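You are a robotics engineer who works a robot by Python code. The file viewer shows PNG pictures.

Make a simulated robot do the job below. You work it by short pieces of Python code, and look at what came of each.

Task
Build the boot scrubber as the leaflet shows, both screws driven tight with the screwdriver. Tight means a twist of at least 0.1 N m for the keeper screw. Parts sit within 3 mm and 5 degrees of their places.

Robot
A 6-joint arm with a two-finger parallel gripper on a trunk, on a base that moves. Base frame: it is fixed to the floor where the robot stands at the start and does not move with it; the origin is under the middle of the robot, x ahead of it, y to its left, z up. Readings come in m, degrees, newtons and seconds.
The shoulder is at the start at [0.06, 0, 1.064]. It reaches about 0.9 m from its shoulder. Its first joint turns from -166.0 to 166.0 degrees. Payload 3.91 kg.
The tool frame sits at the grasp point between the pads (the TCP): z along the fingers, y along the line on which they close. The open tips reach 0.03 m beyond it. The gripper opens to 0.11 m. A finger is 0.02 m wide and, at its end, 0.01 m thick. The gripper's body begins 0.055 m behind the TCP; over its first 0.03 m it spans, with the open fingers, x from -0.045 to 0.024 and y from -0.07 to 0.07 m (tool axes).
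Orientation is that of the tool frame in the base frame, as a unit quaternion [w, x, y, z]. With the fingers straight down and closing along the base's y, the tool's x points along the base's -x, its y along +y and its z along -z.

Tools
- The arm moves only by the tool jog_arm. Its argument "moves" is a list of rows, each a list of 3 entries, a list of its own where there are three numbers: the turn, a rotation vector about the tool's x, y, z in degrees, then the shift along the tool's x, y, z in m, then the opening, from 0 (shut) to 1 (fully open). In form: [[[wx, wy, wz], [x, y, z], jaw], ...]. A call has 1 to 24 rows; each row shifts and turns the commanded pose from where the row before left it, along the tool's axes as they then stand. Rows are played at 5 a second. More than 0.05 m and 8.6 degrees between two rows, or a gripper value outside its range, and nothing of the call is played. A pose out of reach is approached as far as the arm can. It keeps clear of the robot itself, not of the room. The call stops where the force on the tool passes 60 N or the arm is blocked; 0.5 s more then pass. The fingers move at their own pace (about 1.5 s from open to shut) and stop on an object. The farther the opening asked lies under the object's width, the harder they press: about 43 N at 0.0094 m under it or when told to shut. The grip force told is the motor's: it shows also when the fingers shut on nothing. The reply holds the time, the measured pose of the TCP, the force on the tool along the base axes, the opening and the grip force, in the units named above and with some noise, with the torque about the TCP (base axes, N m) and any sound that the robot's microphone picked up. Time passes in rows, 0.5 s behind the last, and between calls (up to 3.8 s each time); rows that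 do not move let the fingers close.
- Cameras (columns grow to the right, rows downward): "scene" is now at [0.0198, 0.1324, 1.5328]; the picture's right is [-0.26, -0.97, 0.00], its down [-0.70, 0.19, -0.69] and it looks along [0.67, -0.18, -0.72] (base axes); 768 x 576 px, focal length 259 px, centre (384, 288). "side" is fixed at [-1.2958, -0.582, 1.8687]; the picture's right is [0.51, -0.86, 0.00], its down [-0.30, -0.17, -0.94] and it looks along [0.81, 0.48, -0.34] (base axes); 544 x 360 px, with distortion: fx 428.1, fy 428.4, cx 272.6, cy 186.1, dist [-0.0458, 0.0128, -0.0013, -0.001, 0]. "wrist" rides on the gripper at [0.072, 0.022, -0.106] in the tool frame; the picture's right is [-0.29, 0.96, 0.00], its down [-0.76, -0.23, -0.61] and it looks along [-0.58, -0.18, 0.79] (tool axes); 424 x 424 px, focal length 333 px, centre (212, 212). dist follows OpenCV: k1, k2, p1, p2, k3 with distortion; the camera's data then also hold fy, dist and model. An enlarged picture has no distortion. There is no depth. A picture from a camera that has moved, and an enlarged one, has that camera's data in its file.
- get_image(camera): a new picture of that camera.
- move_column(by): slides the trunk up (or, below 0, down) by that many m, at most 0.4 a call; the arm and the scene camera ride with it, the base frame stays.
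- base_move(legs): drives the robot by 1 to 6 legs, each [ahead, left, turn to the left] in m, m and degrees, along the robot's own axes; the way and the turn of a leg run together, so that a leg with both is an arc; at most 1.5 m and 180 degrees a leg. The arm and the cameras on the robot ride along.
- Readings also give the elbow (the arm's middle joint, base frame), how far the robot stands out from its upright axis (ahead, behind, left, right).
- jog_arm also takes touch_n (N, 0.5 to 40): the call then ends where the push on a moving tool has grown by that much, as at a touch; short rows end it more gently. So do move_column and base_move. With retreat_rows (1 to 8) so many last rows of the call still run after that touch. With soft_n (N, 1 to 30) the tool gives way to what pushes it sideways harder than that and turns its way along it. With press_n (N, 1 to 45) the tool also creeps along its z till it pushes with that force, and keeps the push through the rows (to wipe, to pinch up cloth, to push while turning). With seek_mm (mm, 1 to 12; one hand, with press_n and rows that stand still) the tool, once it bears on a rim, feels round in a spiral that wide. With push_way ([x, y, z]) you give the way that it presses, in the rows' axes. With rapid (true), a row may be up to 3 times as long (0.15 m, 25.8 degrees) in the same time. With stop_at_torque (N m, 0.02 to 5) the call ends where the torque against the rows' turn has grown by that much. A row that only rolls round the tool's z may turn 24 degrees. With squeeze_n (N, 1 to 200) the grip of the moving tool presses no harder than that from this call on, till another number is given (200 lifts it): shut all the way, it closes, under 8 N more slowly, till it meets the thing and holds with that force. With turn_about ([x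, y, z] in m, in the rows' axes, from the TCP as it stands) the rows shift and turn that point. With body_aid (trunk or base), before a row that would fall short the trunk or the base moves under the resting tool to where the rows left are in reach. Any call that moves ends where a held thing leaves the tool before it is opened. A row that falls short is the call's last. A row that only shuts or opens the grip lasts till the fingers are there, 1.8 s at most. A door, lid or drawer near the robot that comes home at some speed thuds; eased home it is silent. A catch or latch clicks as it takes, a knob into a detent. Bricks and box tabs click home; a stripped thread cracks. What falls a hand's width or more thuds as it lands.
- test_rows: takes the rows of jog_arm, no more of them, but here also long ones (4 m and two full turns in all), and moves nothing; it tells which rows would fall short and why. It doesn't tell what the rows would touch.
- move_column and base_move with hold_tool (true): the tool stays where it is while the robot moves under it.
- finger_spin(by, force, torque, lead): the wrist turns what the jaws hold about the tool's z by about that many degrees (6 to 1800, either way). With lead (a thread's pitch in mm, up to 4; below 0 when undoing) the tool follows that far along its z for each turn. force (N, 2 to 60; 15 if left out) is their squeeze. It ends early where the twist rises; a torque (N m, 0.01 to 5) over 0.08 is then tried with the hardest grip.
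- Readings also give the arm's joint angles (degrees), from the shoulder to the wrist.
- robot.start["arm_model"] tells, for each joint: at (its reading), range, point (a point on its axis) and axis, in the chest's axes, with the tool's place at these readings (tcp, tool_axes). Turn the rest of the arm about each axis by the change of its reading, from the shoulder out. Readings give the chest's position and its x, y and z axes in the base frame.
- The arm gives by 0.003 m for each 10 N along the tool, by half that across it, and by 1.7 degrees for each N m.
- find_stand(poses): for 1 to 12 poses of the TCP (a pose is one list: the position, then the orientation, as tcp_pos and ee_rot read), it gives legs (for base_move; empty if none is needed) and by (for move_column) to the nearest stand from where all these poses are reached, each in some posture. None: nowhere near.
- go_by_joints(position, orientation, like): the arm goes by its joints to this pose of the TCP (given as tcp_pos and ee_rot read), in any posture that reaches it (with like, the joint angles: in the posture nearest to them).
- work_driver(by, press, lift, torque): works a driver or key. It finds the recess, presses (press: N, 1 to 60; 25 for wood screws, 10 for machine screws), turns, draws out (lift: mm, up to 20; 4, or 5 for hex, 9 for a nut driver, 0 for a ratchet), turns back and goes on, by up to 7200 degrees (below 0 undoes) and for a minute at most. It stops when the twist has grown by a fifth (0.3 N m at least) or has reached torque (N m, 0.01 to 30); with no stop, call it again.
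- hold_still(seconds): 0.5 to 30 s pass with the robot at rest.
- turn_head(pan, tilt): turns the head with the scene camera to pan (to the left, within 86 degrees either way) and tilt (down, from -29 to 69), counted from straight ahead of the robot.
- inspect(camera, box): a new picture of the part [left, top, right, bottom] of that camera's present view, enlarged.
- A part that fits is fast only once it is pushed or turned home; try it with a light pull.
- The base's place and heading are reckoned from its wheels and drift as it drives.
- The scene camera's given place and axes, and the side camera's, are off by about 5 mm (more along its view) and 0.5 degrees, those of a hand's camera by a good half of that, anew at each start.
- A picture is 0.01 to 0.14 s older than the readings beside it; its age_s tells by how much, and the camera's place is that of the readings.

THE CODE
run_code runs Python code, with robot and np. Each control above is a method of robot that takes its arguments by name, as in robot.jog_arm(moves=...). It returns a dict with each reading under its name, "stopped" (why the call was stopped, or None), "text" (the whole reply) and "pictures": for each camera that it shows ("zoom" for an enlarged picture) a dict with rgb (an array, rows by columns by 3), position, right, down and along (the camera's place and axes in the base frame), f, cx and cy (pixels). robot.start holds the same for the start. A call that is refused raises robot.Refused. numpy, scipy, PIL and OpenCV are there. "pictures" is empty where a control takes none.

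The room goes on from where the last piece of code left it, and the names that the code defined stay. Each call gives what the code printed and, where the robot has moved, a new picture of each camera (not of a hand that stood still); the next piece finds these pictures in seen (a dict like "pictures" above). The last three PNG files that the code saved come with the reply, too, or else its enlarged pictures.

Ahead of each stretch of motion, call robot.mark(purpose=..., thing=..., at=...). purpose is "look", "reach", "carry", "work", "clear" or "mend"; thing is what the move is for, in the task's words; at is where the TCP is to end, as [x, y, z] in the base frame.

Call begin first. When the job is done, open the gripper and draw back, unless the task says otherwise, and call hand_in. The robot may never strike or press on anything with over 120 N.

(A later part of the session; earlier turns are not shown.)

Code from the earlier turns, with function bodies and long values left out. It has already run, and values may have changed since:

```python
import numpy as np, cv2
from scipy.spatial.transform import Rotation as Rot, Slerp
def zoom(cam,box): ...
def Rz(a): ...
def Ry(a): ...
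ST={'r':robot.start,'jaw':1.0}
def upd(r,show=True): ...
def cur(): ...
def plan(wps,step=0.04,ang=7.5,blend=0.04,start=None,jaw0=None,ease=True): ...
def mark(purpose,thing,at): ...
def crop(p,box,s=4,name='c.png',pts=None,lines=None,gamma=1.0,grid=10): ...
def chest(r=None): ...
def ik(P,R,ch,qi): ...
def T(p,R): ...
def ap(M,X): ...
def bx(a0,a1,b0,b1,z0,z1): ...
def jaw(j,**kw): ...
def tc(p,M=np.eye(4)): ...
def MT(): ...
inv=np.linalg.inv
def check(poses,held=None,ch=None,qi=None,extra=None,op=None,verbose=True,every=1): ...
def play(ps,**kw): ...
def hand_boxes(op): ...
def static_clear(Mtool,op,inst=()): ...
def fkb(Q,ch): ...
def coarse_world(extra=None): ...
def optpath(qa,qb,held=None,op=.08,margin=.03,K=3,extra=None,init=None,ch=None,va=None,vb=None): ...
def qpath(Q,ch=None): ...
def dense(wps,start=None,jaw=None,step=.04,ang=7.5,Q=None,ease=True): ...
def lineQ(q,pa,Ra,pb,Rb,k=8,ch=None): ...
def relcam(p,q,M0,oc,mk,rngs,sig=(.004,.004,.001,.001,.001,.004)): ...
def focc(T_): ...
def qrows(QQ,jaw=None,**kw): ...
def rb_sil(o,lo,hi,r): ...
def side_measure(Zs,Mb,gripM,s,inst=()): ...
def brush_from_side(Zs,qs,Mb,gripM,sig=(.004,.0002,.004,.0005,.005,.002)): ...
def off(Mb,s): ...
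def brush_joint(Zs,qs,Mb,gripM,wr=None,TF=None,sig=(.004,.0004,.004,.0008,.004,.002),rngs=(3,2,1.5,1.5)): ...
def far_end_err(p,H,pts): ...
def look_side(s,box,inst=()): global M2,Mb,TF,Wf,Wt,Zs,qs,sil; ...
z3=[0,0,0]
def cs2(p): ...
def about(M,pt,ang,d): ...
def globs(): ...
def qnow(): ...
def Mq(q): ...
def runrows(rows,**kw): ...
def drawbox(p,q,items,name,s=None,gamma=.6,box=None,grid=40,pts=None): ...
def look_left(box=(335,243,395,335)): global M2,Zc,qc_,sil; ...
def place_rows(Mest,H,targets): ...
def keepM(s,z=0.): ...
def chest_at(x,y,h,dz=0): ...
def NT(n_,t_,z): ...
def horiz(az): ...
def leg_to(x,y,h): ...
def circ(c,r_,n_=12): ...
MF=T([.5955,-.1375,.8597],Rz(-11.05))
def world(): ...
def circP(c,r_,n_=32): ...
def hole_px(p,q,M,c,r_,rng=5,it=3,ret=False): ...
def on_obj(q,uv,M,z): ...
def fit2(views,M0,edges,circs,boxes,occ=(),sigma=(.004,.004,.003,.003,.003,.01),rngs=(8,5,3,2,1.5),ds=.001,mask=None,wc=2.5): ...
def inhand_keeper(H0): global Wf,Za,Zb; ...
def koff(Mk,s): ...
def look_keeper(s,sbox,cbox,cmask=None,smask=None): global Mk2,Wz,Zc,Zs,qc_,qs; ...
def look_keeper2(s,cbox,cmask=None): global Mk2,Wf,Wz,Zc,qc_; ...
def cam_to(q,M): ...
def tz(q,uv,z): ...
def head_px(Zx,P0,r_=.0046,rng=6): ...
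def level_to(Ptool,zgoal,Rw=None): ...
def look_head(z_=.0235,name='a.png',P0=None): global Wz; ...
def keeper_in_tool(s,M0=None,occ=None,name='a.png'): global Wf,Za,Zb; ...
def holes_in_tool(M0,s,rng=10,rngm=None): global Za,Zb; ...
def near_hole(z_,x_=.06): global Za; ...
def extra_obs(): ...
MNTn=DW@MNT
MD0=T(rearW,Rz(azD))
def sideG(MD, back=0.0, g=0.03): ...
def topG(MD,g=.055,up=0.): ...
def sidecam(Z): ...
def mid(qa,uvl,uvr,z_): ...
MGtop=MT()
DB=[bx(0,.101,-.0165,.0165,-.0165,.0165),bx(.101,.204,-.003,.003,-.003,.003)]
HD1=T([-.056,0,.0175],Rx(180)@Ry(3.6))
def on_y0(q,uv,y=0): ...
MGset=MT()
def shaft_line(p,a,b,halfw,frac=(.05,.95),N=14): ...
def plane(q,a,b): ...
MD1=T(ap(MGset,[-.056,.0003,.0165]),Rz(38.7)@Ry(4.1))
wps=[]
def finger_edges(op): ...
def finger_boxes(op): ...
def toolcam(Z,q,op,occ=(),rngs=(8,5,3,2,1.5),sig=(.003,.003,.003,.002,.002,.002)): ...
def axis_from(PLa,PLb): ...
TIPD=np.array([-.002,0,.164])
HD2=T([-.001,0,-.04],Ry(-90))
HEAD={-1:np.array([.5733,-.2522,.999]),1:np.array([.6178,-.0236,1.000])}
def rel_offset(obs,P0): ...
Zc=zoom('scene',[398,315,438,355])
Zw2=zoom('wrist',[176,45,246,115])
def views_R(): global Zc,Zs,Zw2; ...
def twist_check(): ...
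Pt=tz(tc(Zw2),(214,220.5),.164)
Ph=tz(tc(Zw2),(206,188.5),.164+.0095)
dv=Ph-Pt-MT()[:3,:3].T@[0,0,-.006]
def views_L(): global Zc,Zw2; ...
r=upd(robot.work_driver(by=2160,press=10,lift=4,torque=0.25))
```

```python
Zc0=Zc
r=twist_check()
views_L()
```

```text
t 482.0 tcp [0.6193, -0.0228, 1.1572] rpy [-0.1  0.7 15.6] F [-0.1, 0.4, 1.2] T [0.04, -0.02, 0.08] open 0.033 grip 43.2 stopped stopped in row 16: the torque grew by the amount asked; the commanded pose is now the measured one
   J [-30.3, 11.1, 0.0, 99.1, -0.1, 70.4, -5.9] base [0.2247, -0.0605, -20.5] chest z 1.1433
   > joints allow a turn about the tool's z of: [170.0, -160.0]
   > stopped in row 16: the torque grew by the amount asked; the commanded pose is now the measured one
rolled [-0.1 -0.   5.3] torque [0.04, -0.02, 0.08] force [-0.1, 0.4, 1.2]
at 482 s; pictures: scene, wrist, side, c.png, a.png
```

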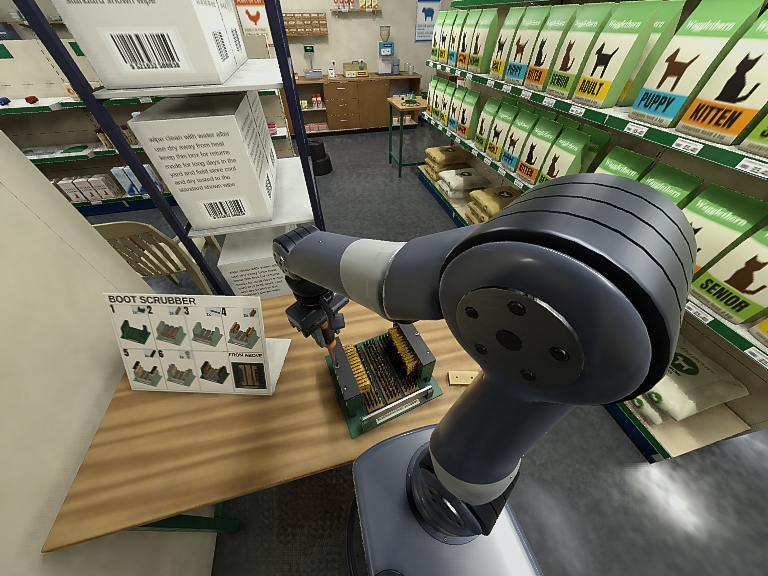

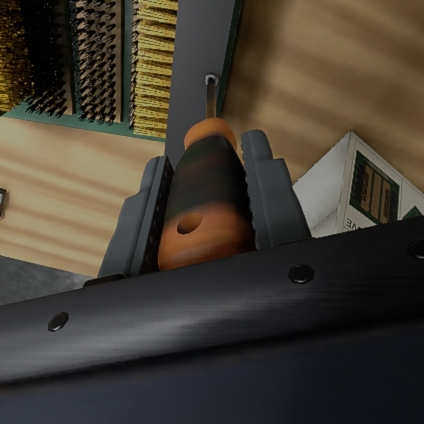

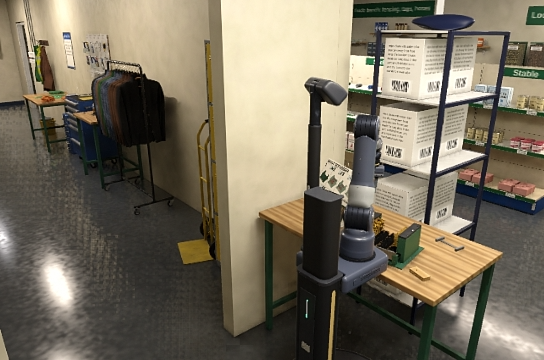

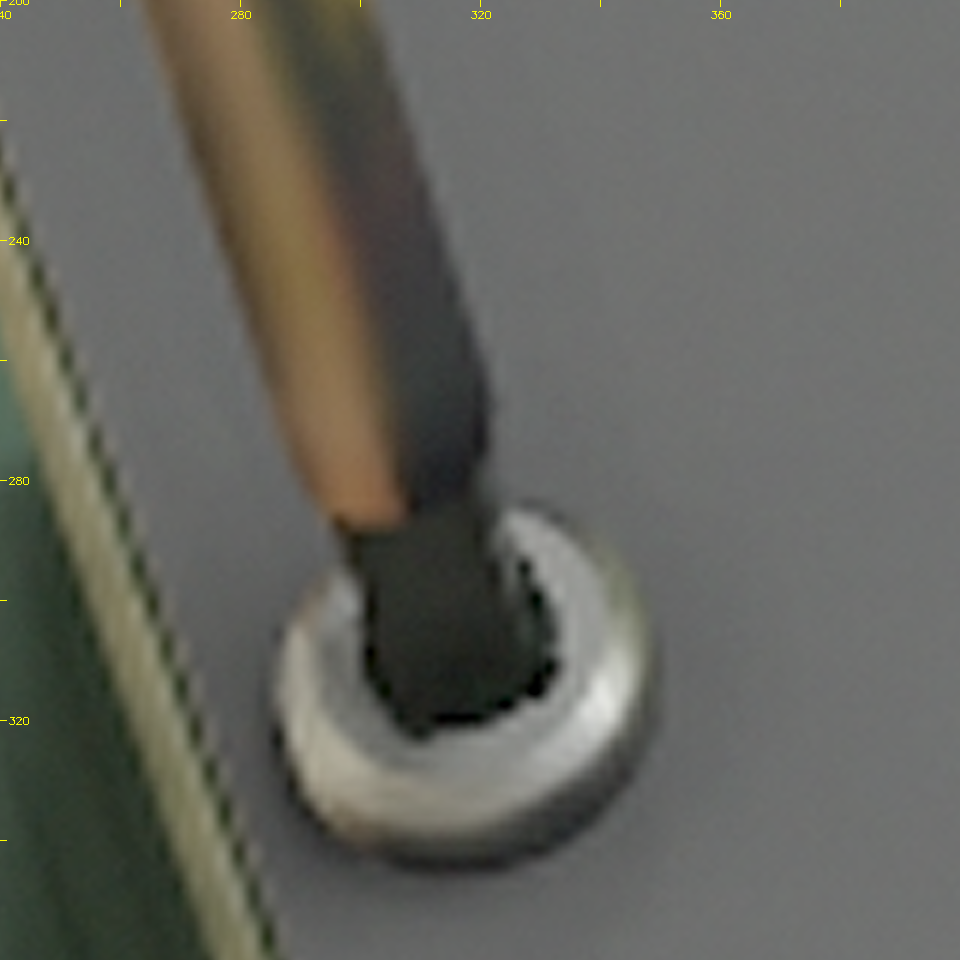

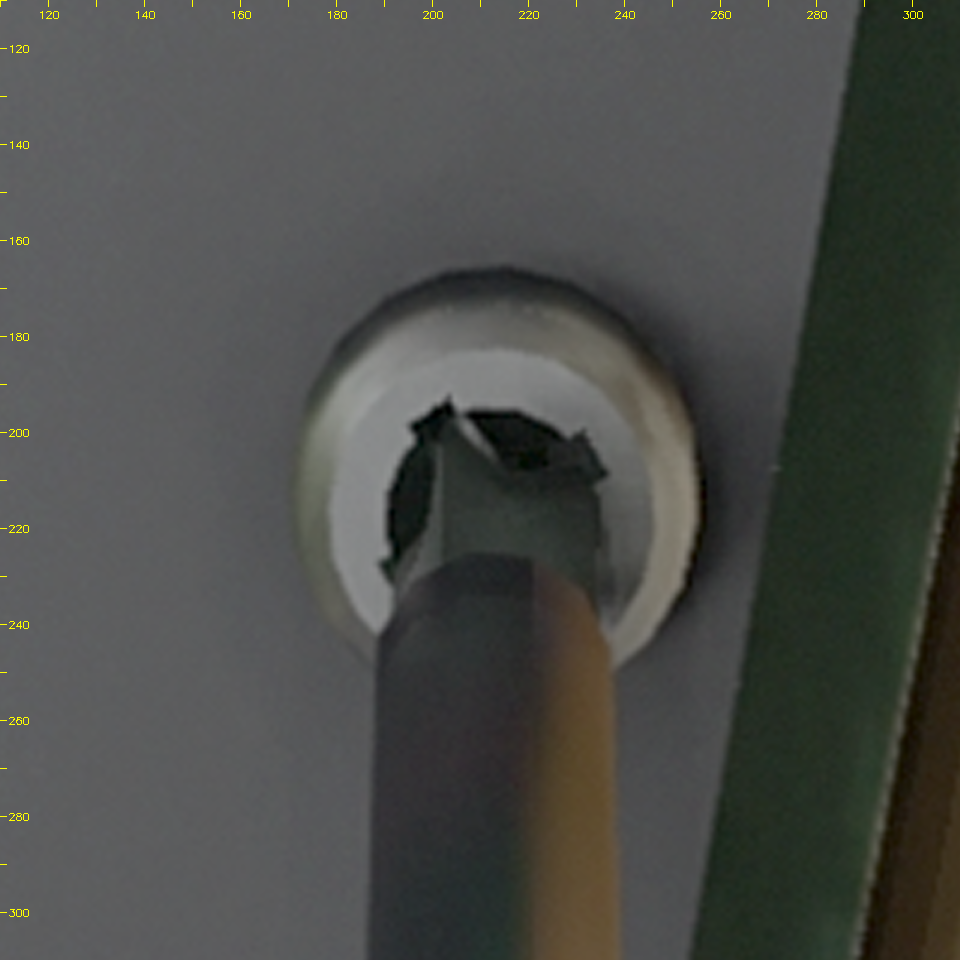

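```python
G2=T([.4272,-.469,.8676],Rz(38.7)@Ry(3.75)@horiz(0))
qn=qnow(); Mn=Mq(qn); R1=Mn[:3,:3]@Rz(-3)
Qa=lineQ(qn,Mn[:3,3],Mn[:3,:3],Mn[:3,3]+[0,0,.035],R1,4)
qc=ik(G2[:3,3]+[0,0,.045],G2[:3,:3],chest(),np.array([70,80,0,65,50,106,22.]))[0]
Qm=optpath(Qa[-1],qc,held=(HD2,DB),op=.033,margin=.04,extra={'screws':extra_obs()['screws']},va=np.array([0,-.3,.95]),vb=np.array([0,0,-1.]))
Qc=lineQ(qc,G2[:3,3]+[0,0,.045],G2[:3,:3],G2[:3,3]+[0,0,.009],G2[:3,:3],3)
QQ=np.vstack([Qa,Qm[1:],Qc[1:]])
pp,rows=qrows(QQ)
ex=extra_obs(); ex['table']=(MNTn,[bx(.40,1.01,-.302,.856,.815,.851)])
Q=check(pp,held=(HD2,DB),op=.033,extra=ex)
for i in range(0,len(pp),2): print(Q[i].round(0),pp[i][0].round(3),ap(inv(MF)@T(*pp[i][:2]),TIPD).round(3))
```

```text
cost 4.15 {'leaf': 0.219, 'rack': 0.422, 'table': 0.041, 'wall': 0.646, 'frame': 0.026, 'self': 0.14, 'screws': 0.062}
rows 27 ik err max 0.0 J min [-30.   6.   0.  61.  -0.  74.  -8.] max [ 71.  87.   0.  97.  53. 109.  26.] end [ 71.  87.   0.  61.  53. 107.  25.] maxstep 6.0
   {('hand', 'table'): (0.0095, 26), ('wrist', 'table'): (0.0467, 26), ('held', 'table'): (0.0042, 26), ('held', 'frame'): (0.0307, 0), ('held', 'inL'): (0.0322, 0), ('held', 'kR'): (0.0404, 19), ('held', 'kL'): (0.0227, 0), ('held', 'scL'): (0.012, 0), ('held', 'scR'): (0.0418, 18)}
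[-30.  10.   0.  97.  -0.  74.  -8.   0.] [ 0.619 -0.025  1.177] [0.002 0.116 0.153]
[-26.   7.   0.  94.   4.  78.  -3.   0.] [ 0.619 -0.037  1.21 ] [0.005 0.115 0.187]
[-19.   6.   0.  93.   9.  81.   3.   0.] [ 0.62  -0.059  1.225] [0.008 0.108 0.204]
[-9.  8.  0. 92. 15. 84.  6.  0.] [ 0.62  -0.095  1.224] [0.008 0.089 0.206]
[ 2. 13.  0. 91. 21. 88.  6.  0.] [ 0.617 -0.143  1.209] [0.006 0.061 0.198]
[13. 19.  0. 89. 26. 92.  5.  0.] [ 0.609 -0.195  1.188] [0.006 0.033 0.191]
[24. 27.  0. 87. 31. 96.  4.  0.] [ 0.596 -0.247  1.168] [0.01  0.002 0.187]
[ 34.  34.   0.  85.  36. 100.   5.   0.] [ 0.58  -0.3    1.148] [ 0.019 -0.033  0.187]
[ 43.  42.   0.  81.  41. 104.   8.   0.] [ 0.56  -0.353  1.126] [ 0.03  -0.077  0.186]
[ 51.  52.   0.  76.  46. 107.  12.   0.] [ 0.533 -0.404  1.093] [ 0.036 -0.127  0.174]
[ 59.  62.   0.  71.  49. 109.  17.   0.] [ 0.498 -0.445  1.043] [ 0.033 -0.177  0.143]
[ 65.  72.   0.  68.  51. 109.  22.   0.] [ 0.461 -0.467  0.978] [ 0.02  -0.213  0.094]
[ 71.  83.   0.  64.  53. 107.  26.   0.] [ 0.427 -0.469  0.908] [ 0.004 -0.233  0.036]
[ 71.  87.   0.  61.  53. 107.  25.   0.] [ 0.427 -0.469  0.877] [ 0.004 -0.233  0.004]
at 482 s; pictures: none, as the robot has not moved
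```

```python
mark('carry','screwdriver',G2[:3,3].round(3).tolist())
r=runrows(rows)
p_,R_=cur(); print(p_-G2[:3,3])
Zs=zoom('side',[430,255,490,305]); crop(Zs,(0,0,544,358),2,'b.png',gamma=.8,grid=40)
Zc=zoom('scene',[438,325,548,385]); crop(Zc,(0,100,768,500),1.4,'c.png',gamma=.8,grid=40)
```

```text
t 485.4 tcp [0.5882, -0.2737, 1.1609] rpy [ 33.9  35.5 -49. ] F [0.0, 0.0, -1.0] T [0.0, 0.03, 0.01] open 0.0325 grip 42.8 stopped None
   J [29.6, 30.1, 0.0, 86.1, 33.8, 98.2, 4.4] base [0.2247, -0.0605, -20.5] chest z 1.1434
   > joints allow a turn about the tool's z of: [160.0, -170.0]
t 489.1 tcp [0.4262, -0.4685, 0.8773] rpy [  -1.7   86.3 -143. ] F [0.7, -0.8, -0.5] T [-0.03, 0.04, -0.01] open 0.0325 grip 43.0 stopped None
   J [71.0, 87.1, 0.0, 61.0, 52.6, 106.5, 24.9] base [0.2247, -0.0605, -20.5] chest z 1.1436
   > joints allow a turn about the tool's z of: [140.0, -190.0]
[-0.001   0.0005  0.0097]
at 489 s; pictures: scene, wrist, side, b.png, c.png
```

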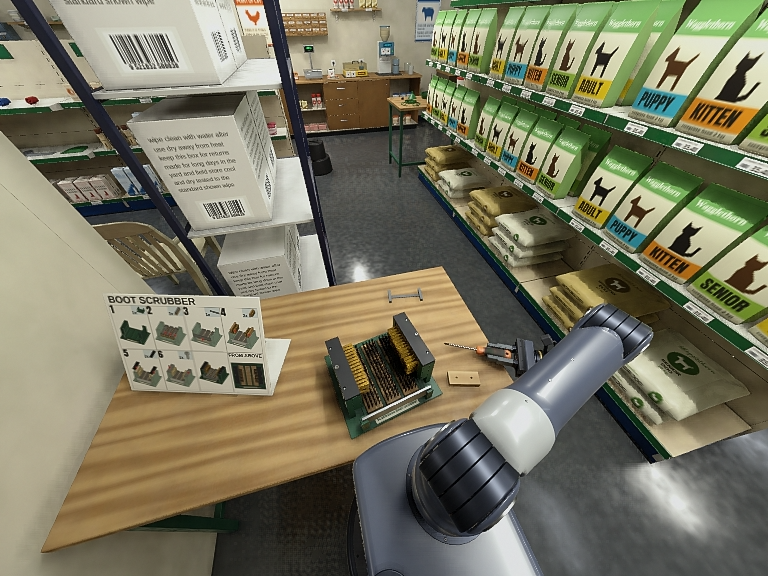

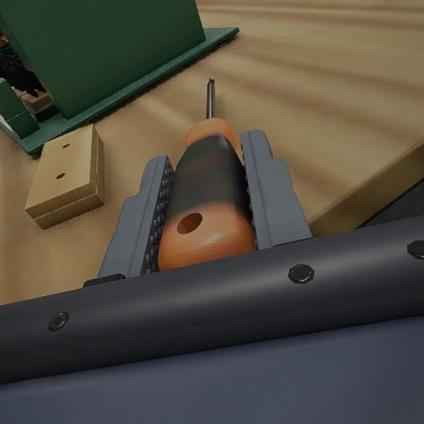

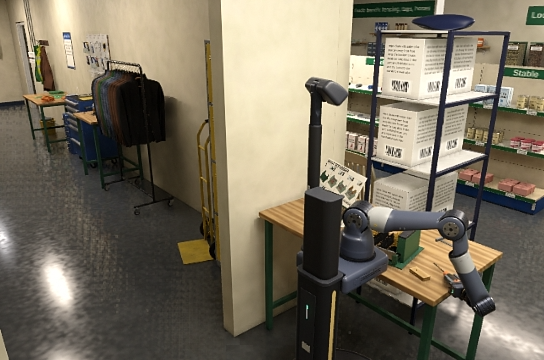

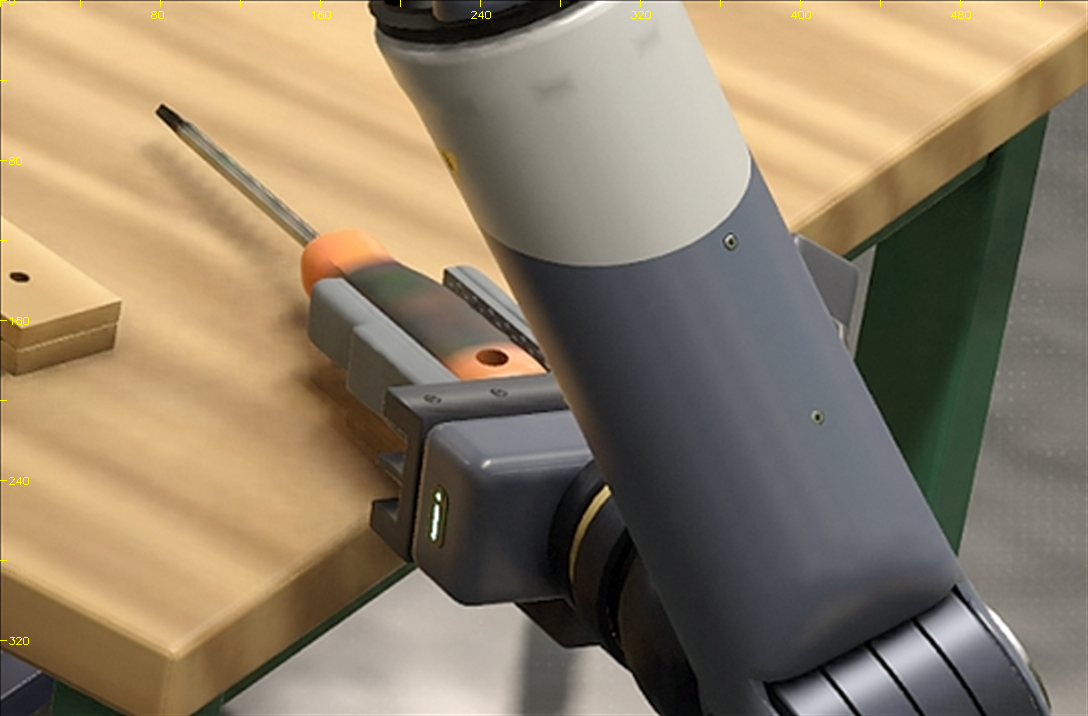

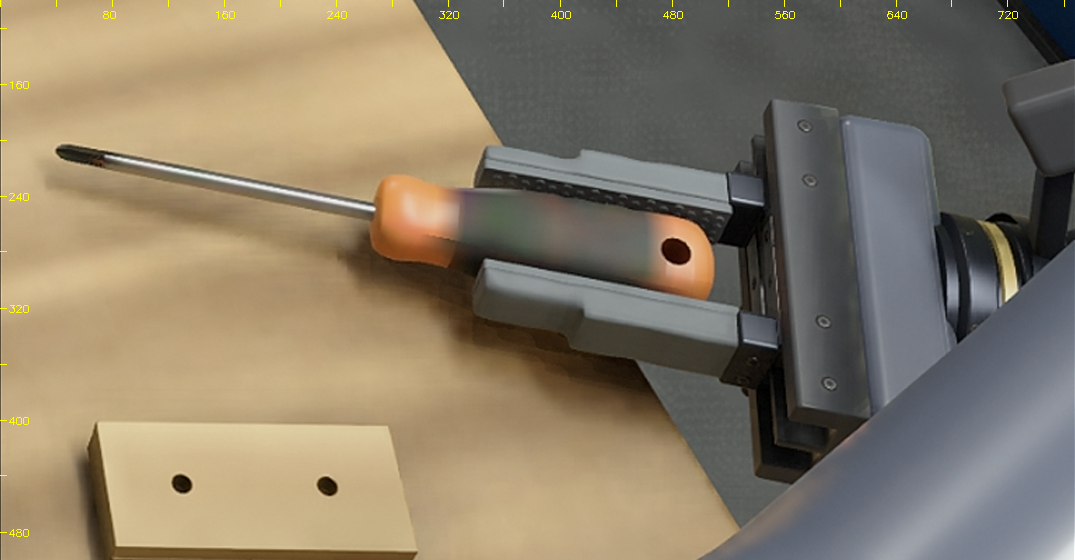

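```python
dn=MT()[:3,:3].T@np.array([0,0,-1.]); fw=MT()[:3,:3].T@(Rz(38.7)@[1,0,0])
r=upd(robot.jog_arm(moves=[[z3,(dn*.004+fw*.001).round(5).tolist(),0.]]+[[z3,(dn*d_).round(5).tolist(),0.] for d_ in (.003,.002,.0015,.001)],touch_n=3))
print(cur()[0]-G2[:3,3])
assert abs(cur()[0][2]-G2[2,3])<.003
mark('clear','screwdriver',cur()[0].round(3).tolist())
r=upd(robot.jog_arm(moves=[[z3,z3,.58]])); ST['jaw']=.58
Zc=zoom('scene',[438,325,548,385]); crop(Zc,(0,100,768,500),1.4,'c.png',gamma=.8,grid=40)
Zf=zoom('scene',[315,305,455,445]); crop(Zf,(90,0,690,576),1.9,'a.png',gamma=.6)
Zs=zoom('side',[365,205,435,275]); crop(Zs,(80,0,460,358),3,'b.png',gamma=.6)
```

```text
t 490.7 tcp [0.4256, -0.4685, 0.8684] rpy [  -0.9   86.2 -142.2] F [-0.1, 0.3, -1.3] T [-0.05, 0.03, 0.02] open 0.0325 grip 43.0 stopped stopped in row 5: the force on the tool changed by as much as was asked; the commanded pose now lies on the row's line, as far along as the tool got
   J [70.9, 88.3, 0.0, 60.1, 52.6, 106.3, 24.7] base [0.2247, -0.0605, -20.5] chest z 1.1436
   > joints allow a turn about the tool's z of: [140.0, -190.0]
   > stopped in row 5: the force on the tool changed by as much as was asked; the commanded pose now lies on the row's line, as far along as the tool got
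[-0.0016  0.0005  0.0008]
t 491.4 tcp [0.4266, -0.4682, 0.8668] rpy [  -2.1   86.2 -143.4] F [-0.1, -0.7, 0.9] T [0.03, 0.01, -0.01] open 0.0634 grip 0.1 stopped None
   J [71.0, 88.4, 0.0, 59.9, 52.5, 106.4, 24.8] base [0.2247, -0.0605, -20.5] chest z 1.1436
   > mean force: [0.19, -0.31, -0.52]
   > joints allow a turn about the tool's z of: [140.0, -190.0]
at 491 s; pictures: scene, wrist, side, c.png, a.png, b.png
```

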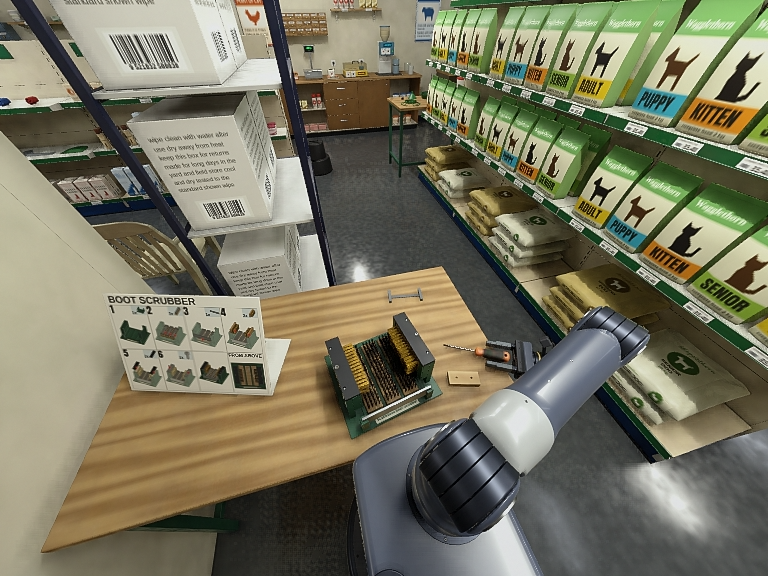

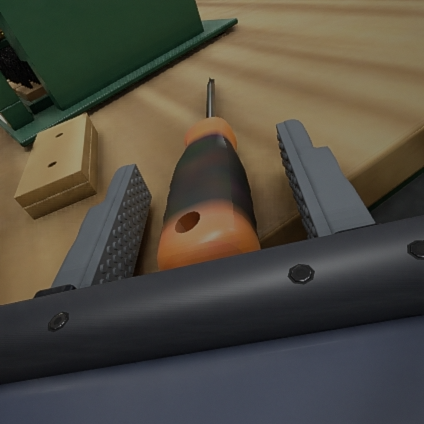

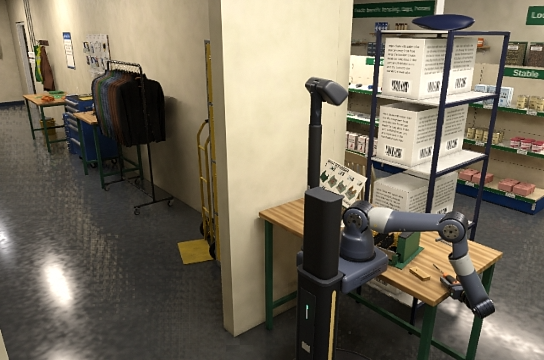

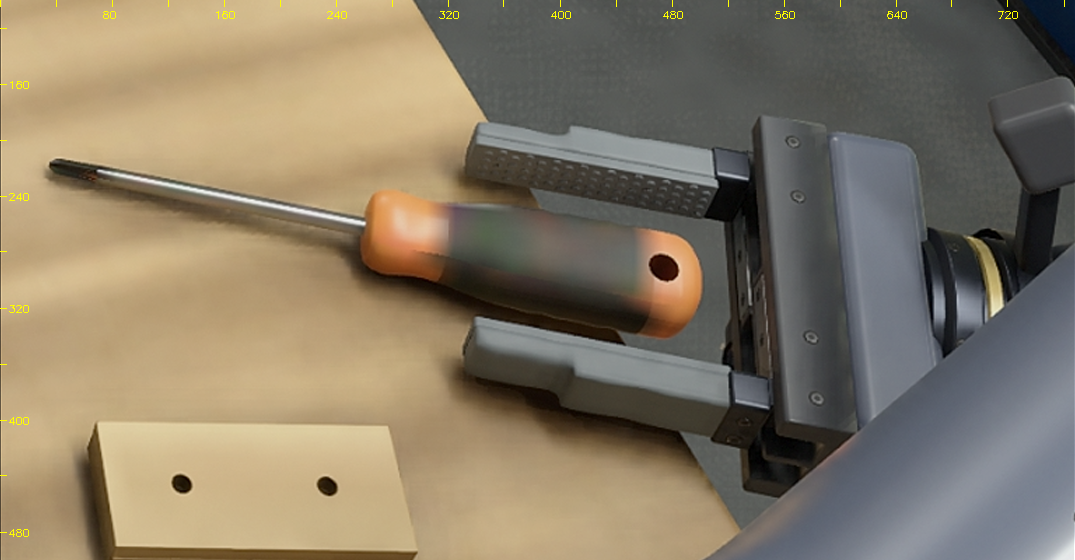

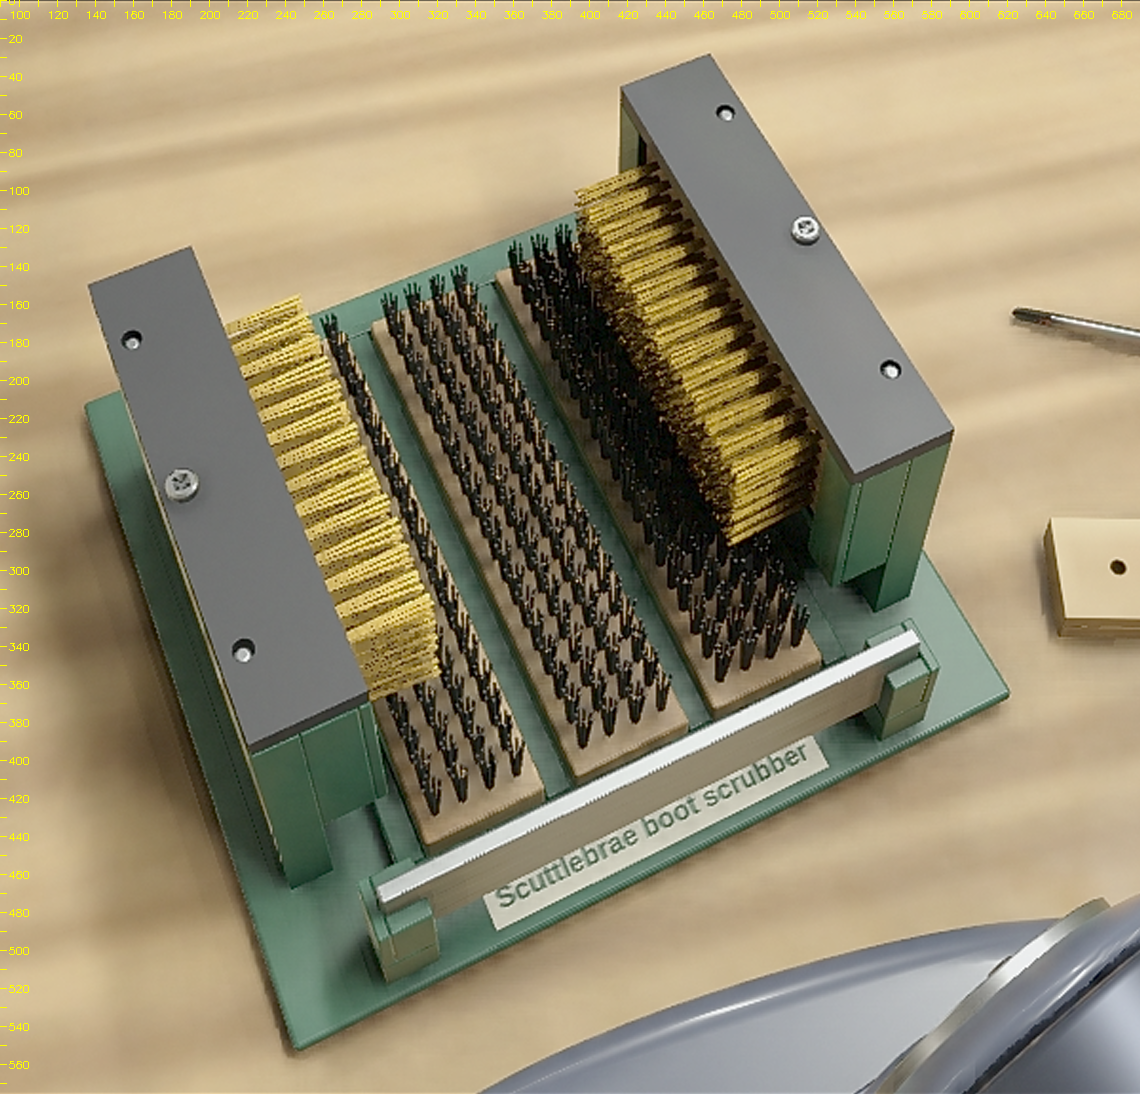

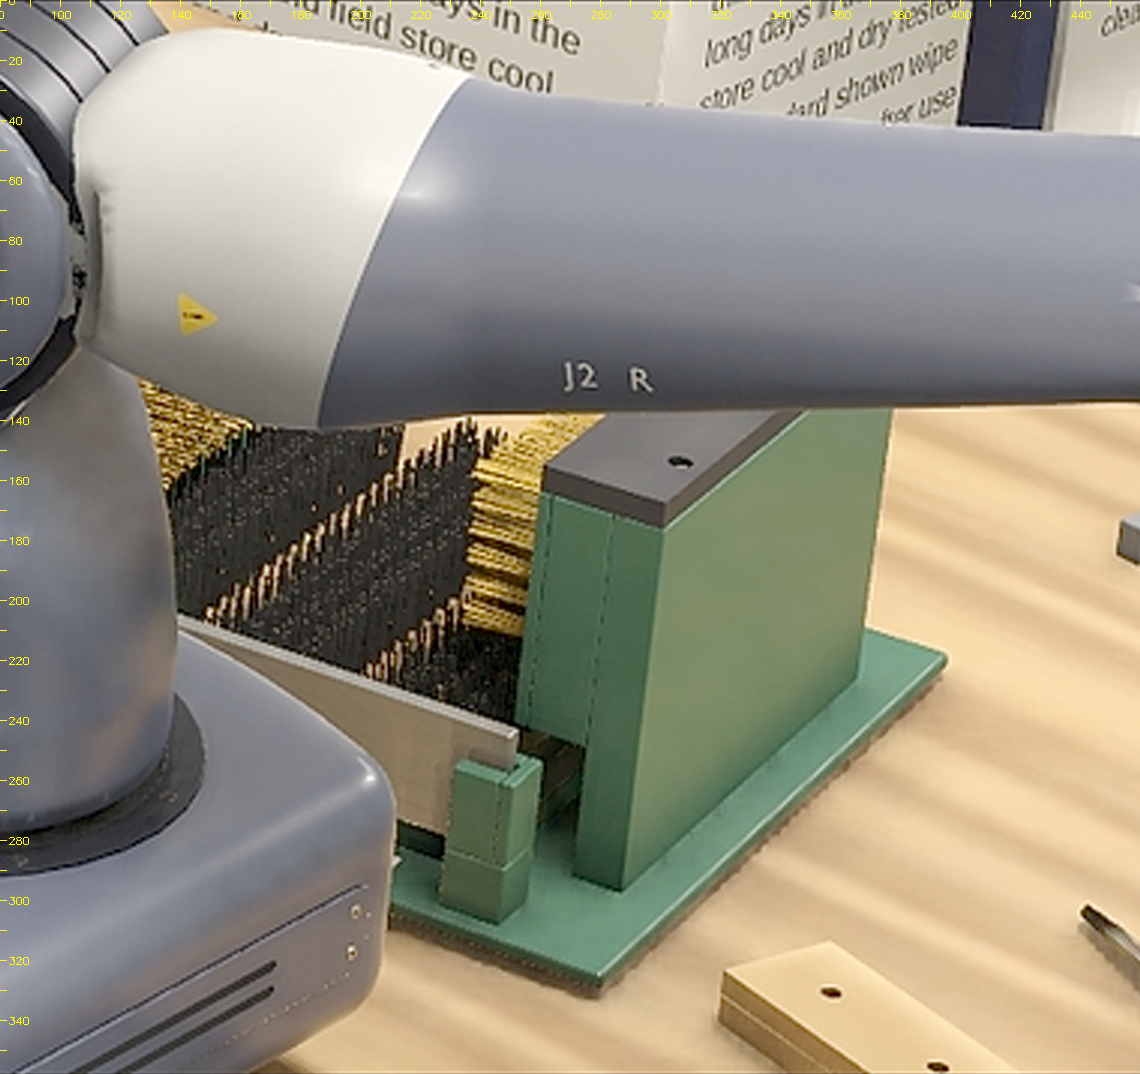

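```python
print(cur())
print(MGset.round(4)); print(MGtop.round(4)); print(MD0.round(4)); print(MD1.round(4)); print(HD1.round(4)); print(DB)
print(len(wps)); 
for w in wps: print(np.round(w[0],4) if isinstance(w,tuple) else w)
```

```text
(array([ 0.4266, -0.4682,  0.8668]), array([[ 0.0535,  0.6251,  0.7787],
       [ 0.0398, -0.7806,  0.6238],
       [ 0.9978, -0.0024, -0.0666]]))
[[ 0.79    0.6131 -0.0038  0.4444]
 [ 0.6131 -0.79    0.005  -0.4565]
 [ 0.0001 -0.0063 -1.      0.8868]
 [ 0.      0.      0.      1.    ]]
[[-0.9429  0.333   0.0039  0.7397]
 [ 0.333   0.9429 -0.0007 -0.5331]
 [-0.0039  0.0007 -1.      0.8869]
 [ 0.      0.      0.      1.    ]]
[[-0.9382 -0.3461  0.      0.7903]
 [ 0.3461 -0.9382  0.     -0.5509]
 [ 0.      0.      1.      0.8675]
 [ 0.      0.      0.      1.    ]]
[[ 0.7784 -0.6252  0.0558  0.4003]
 [ 0.6236  0.7804  0.0447 -0.491 ]
 [-0.0715  0.      0.9974  0.8703]
 [ 0.      0.      0.      1.    ]]
[[ 0.998   0.      0.0628 -0.056 ]
 [ 0.     -1.     -0.      0.    ]
 [ 0.0628  0.     -0.998   0.0175]
 [ 0.      0.      0.      1.    ]]
[(array([ 0.    , -0.0165, -0.0165]), array([0.101 , 0.0165, 0.0165])), (array([ 0.101, -0.003, -0.003]), array([0.204, 0.003, 0.003]))]
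13
[ 0.4444 -0.4565  0.8868]
[ 0.4431 -0.4575  0.8886]
[ 0.4417 -0.4585  0.8903]
[ 0.4404 -0.4595  0.8915]
[ 0.439  -0.4605  0.8922]
[ 0.4377 -0.4615  0.8921]
[ 0.4364 -0.4625  0.8913]
[ 0.435  -0.4635  0.8896]
[ 0.4337 -0.4645  0.8871]
[ 0.4323 -0.4655  0.884 ]
[ 0.431  -0.4665  0.8802]
[ 0.4296 -0.4675  0.8761]
[ 0.4283 -0.4685  0.8717]
at 491 s; pictures: none, as the robot has not moved
```

```python
from PIL import Image
w_=robot.get_image(camera='wrist')['pictures']['wrist']
s_=robot.get_image(camera='scene')['pictures']['scene']
Image.fromarray(w_['rgb']).resize((848,848)).save('w.png')
Image.fromarray(s_['rgb']).resize((1152,864)).save('s.png')
print(wps[0][1].round(3), wps[-1][1].round(3))
```

```text
(p, q, items, name, s=None, gamma=0.6, box=None, grid=40, pts=None)
[[ 0.79   0.613 -0.004]
 [ 0.613 -0.79   0.005]
 [ 0.    -0.006 -1.   ]] [[ 0.056  0.625  0.778]
 [ 0.045 -0.78   0.624]
 [ 0.997  0.    -0.071]]
at 491 s; pictures: w.png, s.png
```

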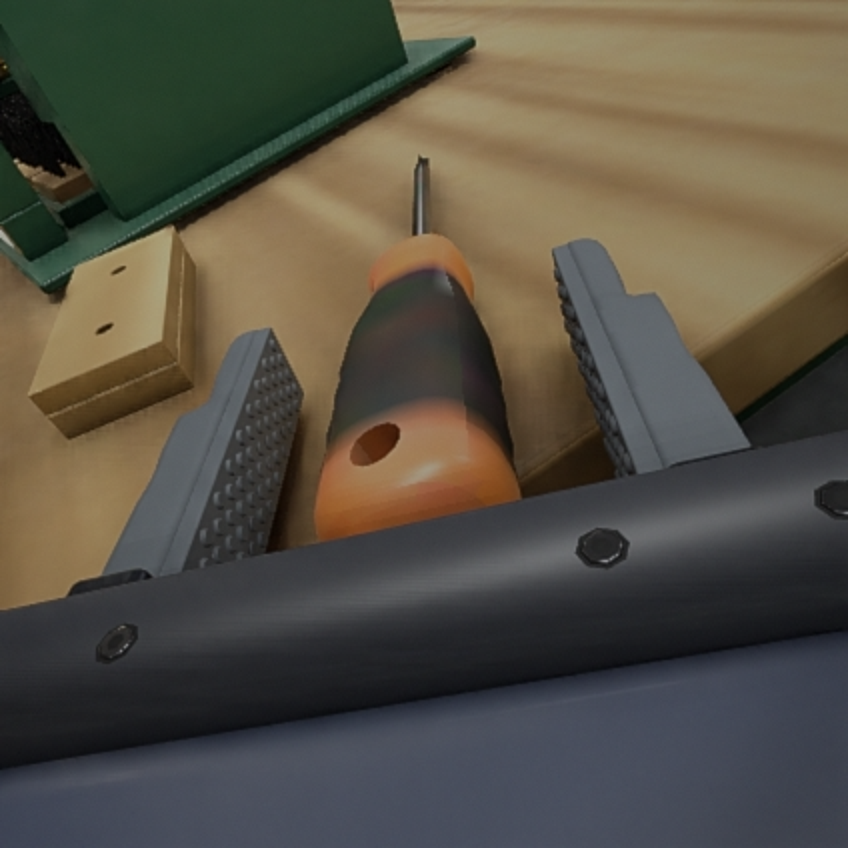

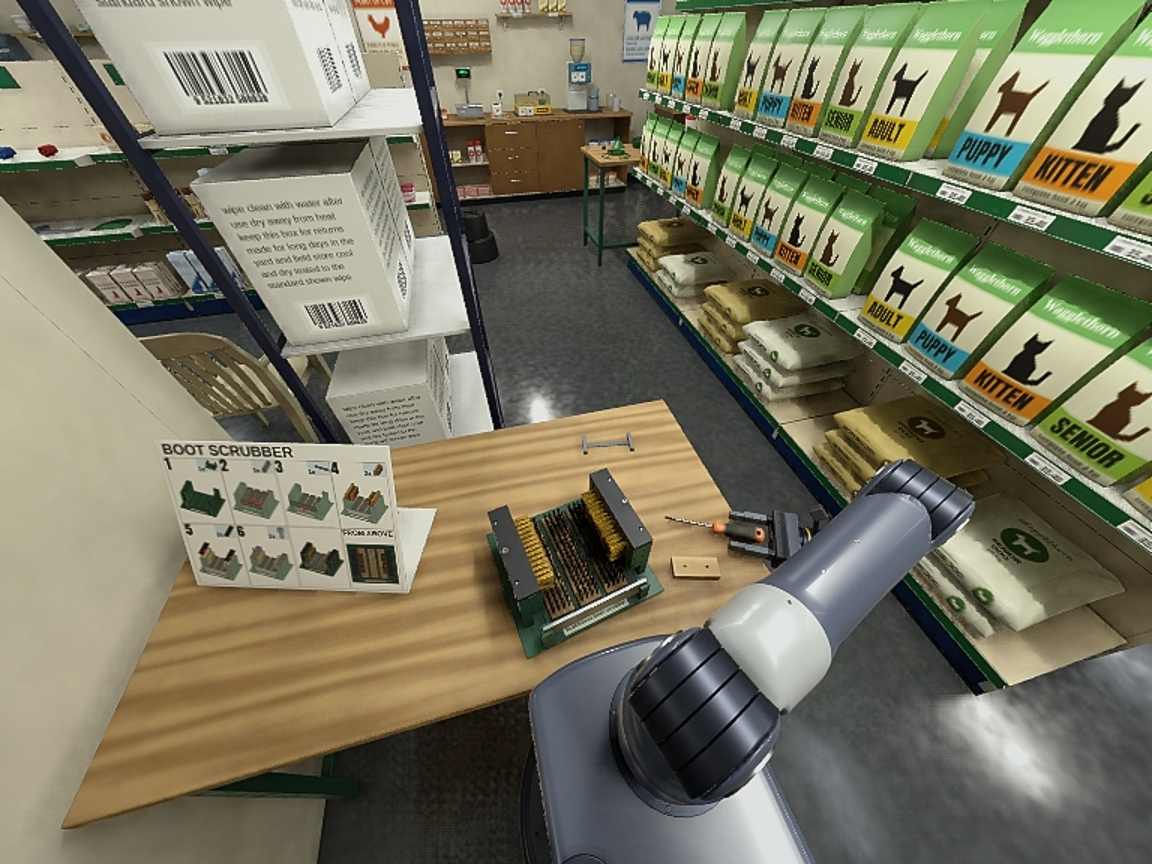

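```python
p,R=cur()
sl=Slerp([0,1],Rot.from_matrix(np.array([R,MGset[:3,:3]])))
wr=[]
for s in np.linspace(0,1,13):
    wr.append((p*(1-s)+MGset[:3,3]*s+np.array([0,0,.012*np.sin(np.pi*s)]),sl(s).as_matrix()))
ppA=dense(wr,jaw=(.58,.5,.3,.9),ang=5.5)
ex=extra_obs(); ex['driver_now']=(MD1,DB)
QA=check(ppA,extra=ex)
pS,RS=MGset[:3,3],MGset[:3,:3]
pT,RT=MGtop[:3,3],MGtop[:3,:3]
ppB=plan([(pS+[0,0,.055],RS),(pT+[0,0,.055],RT),(pT+[0,0,.008],RT)],.04,7.5,.03,start=(pS,RS),jaw0=.1)
QB=check(ppB,held=(HD1,DB),op=.032,extra=extra_obs(),qi=QA[-1,:7])
print(QB.round(0))
print(list(world().keys()), list(extra_obs().keys()))
```

```text
rows 18 ik err max 0.0 J min [45. 51.  0. 62. -0. 31. 24.] max [ 71.  87.   0.  99.  52. 104.  76.] end [45. 51.  0. 99. -0. 31. 76.] maxstep 9.0
   {('hand', 'table'): (0.0051, 0), ('hand', 'screws'): (0.0355, 5), ('hand', 'driver_now'): (0.0102, 17), ('wrist', 'driver_now'): (0.0334, 2)}
rows 21 ik err max 0.0 J min [ 24.  44.   0.  37.  -0.  33. -25.] max [45. 76.  0. 99.  0. 69. 76.] end [ 24.  76.   0.  37.   0.  66. -25.] maxstep 6.0
   {('hand', 'table'): (0.0148, 20), ('hand', 'H'): (0.0478, 20), ('held', 'table'): (0.0044, 20)}
[[ 45.  48.   0.  99.  -0.  33.  76.   0.]
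 [ 45.  44.   0.  98.  -0.  38.  76.   0.]
 [ 43.  44.   0.  96.  -0.  40.  70.   0.]
 [ 41.  45.   0.  94.  -0.  41.  65.   0.]
 [ 40.  46.   0.  91.  -0.  42.  59.   0.]
 [ 38.  48.   0.  89.  -0.  44.  53.   0.]
 [ 37.  49.   0.  86.  -0.  45.  48.   0.]
 [ 35.  50.   0.  83.  -0.  47.  42.   0.]
 [ 34.  52.   0.  80.  -0.  48.  36.   0.]
 [ 32.  53.   0.  77.  -0.  50.  30.   0.]
 [ 31.  55.   0.  73.  -0.  52.  24.   0.]
 [ 30.  57.   0.  70.  -0.  54.  18.   0.]
 [ 29.  58.   0.  66.  -0.  56.  11.   0.]
 [ 28.  60.   0.  62.  -0.  58.   5.   0.]
 [ 27.  62.   0.  57.  -0.  60.  -1.   0.]
 [ 26.  64.   0.  53.  -0.  63.  -8.   0.]
 [ 25.  67.   0.  48.  -0.  65. -14.   0.]
 [ 24.  69.   0.  43.   0.  68. -20.   0.]
 [ 24.  73.   0.  38.   0.  69. -25.   0.]
 [ 24.  75.   0.  38.   0.  67. -25.   0.]
 [ 24.  76.   0.  37.   0.  66. -25.   0.]]
['leaf', 'rack', 'table', 'wall', 'frame'] ['floorbr', 'screws', 'blade', 'inR', 'inL', 'H', 'kR', 'kL', 'scL', 'scR']
at 491 s; pictures: none, as the robot has not moved
```

```python
mark('reach','screwdriver',MGset[:3,3])
r=play(ppA,touch_n=5)
print(r['stopped'])
```

```text
t 495.4 tcp [0.4437, -0.4564, 0.8885] rpy [  -0.1    0.  -142.4] F [0.1, 0.0, 0.6] T [-0.01, 0.01, -0.01] open 0.0555 grip 0.0 stopped None
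   J [45.7, 50.6, 0.0, 98.8, -0.1, 30.8, 76.3] base [0.2247, -0.0605, -20.5] chest z 1.1436
   > joints allow a turn about the tool's z of: [90.0, -250.0]
None
at 495 s; pictures: scene, wrist, side
```

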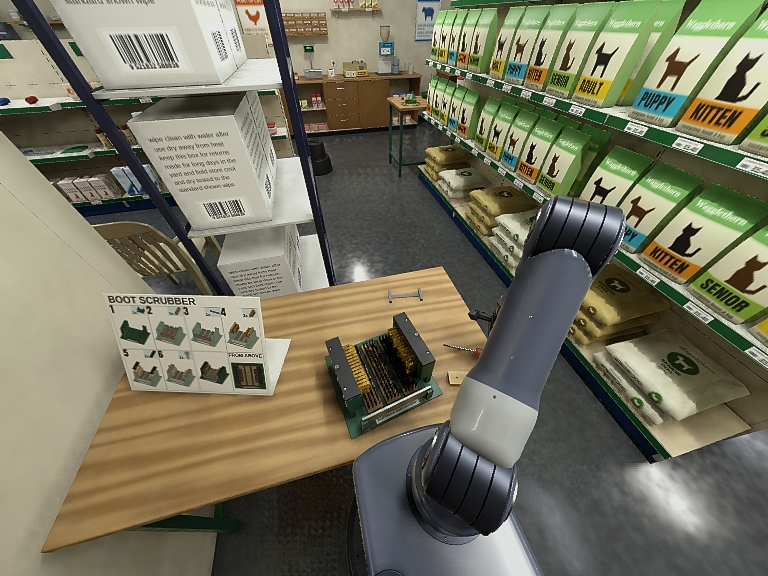

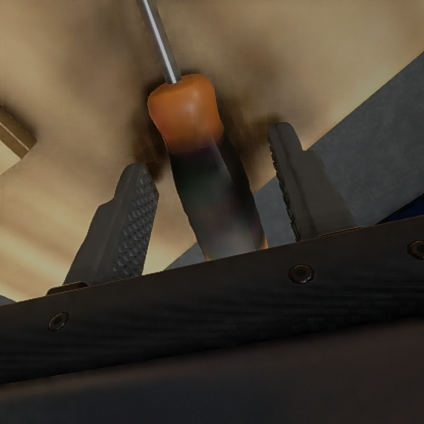

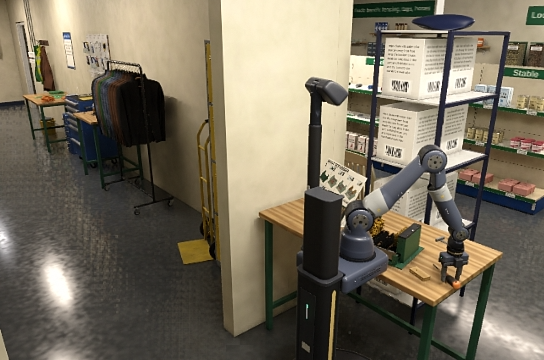

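```python
r=play([(MGset[:3,3],MGset[:3,:3],.5),(MGset[:3,3],MGset[:3,:3],.1)])
r=jaw(.1)
```

```text
t 496.6 tcp [0.4454, -0.4555, 0.8861] rpy [  -0.4    0.  -142.1] F [-2.5, -0.8, 0.6] T [0.0, 0.0, 0.02] open 0.0316 grip 43.7 stopped None
   J [45.5, 51.0, 0.0, 98.6, -0.2, 30.7, 76.2] base [0.2247, -0.0605, -20.5] chest z 1.1436
   > joints allow a turn about the tool's z of: [90.0, -250.0]
t 496.9 tcp [0.4454, -0.4554, 0.8861] rpy [  -0.4    0.  -142.1] F [-0.8, -1.1, 0.3] T [-0.02, 0.04, 0.03] open 0.0316 grip 43.1 stopped None
   J [45.5, 51.0, 0.0, 98.6, -0.2, 30.7, 76.2] base [0.2247, -0.0605, -20.5] chest z 1.1436
   > mean force: [-1.17, -0.27, 1.05]
   > joints allow a turn about the tool's z of: [90.0, -250.0]
at 497 s; pictures: scene, wrist, side
```

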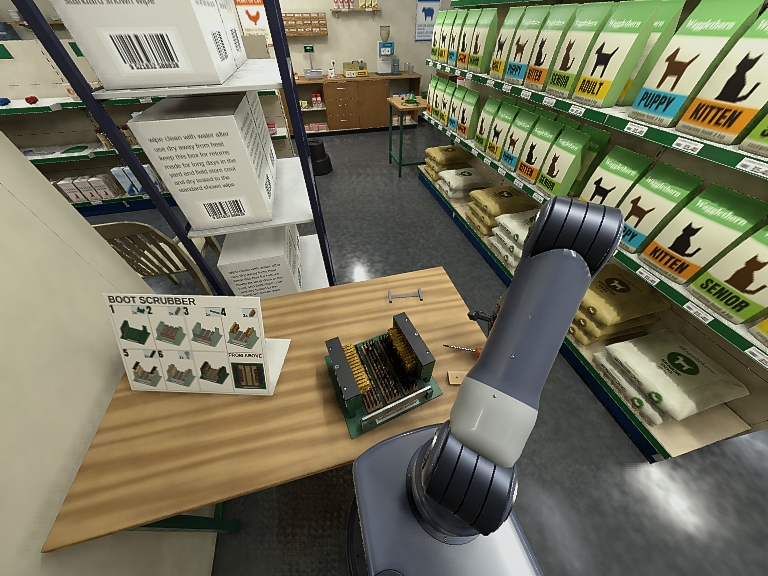

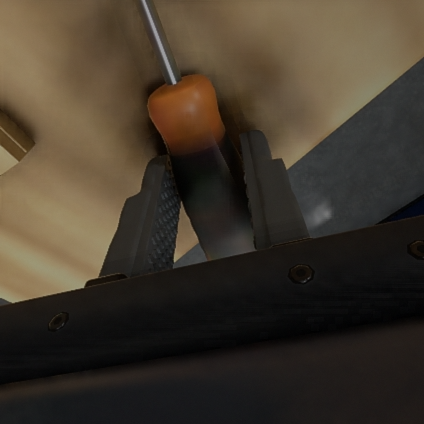

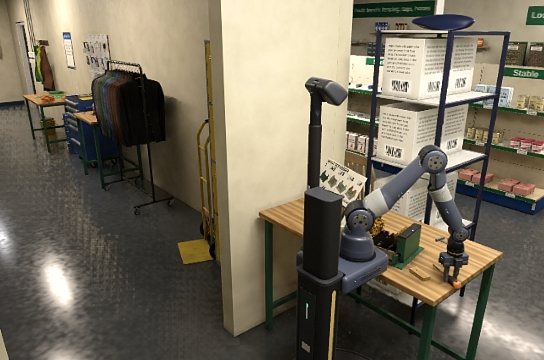

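```python
p,R=cur()
ppB=plan([(p+[0,0,.055],R),(pT+[0,0,.055],RT),(pT+[0,0,.008],RT)],.04,7.5,.03)
QB=check(ppB,held=(HD1,DB),op=.032,extra=extra_obs())
mark('carry','screwdriver',pT)
r=play(ppB)
if not r['stopped']:
    r=play([(pT+[0,0,dz],RT,.1) for dz in (.005,.003,.001,0,-.001,-.002)],touch_n=3)
```

```text
rows 21 ik err max 0.0 J min [ 24.  44.   0.  37.  -0.  33. -25.] max [45. 76.  0. 99.  0. 69. 76.] end [ 24.  76.   0.  37.   0.  66. -25.] maxstep 6.0
   {('hand', 'table'): (0.0148, 20), ('hand', 'H'): (0.0478, 20), ('held', 'table'): (0.0044, 20)}
t 502.1 tcp [0.7387, -0.5341, 0.8952] rpy [ -0.1  -0.2 -19.6] F [0.7, -0.6, -0.8] T [-0.04, -0.03, 0.01] open 0.0316 grip 43.0 stopped None
   J [24.1, 75.8, 0.0, 37.5, 0.1, 66.5, -25.1] base [0.2247, -0.0605, -20.5] chest z 1.1447
   > joints allow a turn about the tool's z of: [190.0, -140.0]
t 504.0 tcp [0.738, -0.5319, 0.8862] rpy [ -0.1  -0.2 -19.6] F [0.2, 0.1, 0.0] T [-0.03, -0.01, 0.03] open 0.0316 grip 42.8 stopped stopped in row 6: the force on the tool changed by as much as was asked; the commanded pose now lies on the row's line, as far along as the tool got
   J [23.9, 76.7, 0.0, 37.4, 0.1, 65.7, -25.0] base [0.2247, -0.0605, -20.5] chest z 1.1447
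   > joints allow a turn about the tool's z of: [190.0, -140.0]
   > stopped in row 6: the force on the tool changed by as much as was asked; the commanded pose now lies on the row's line, as far along as the tool got
at 504 s; pictures: scene, wrist, side
```

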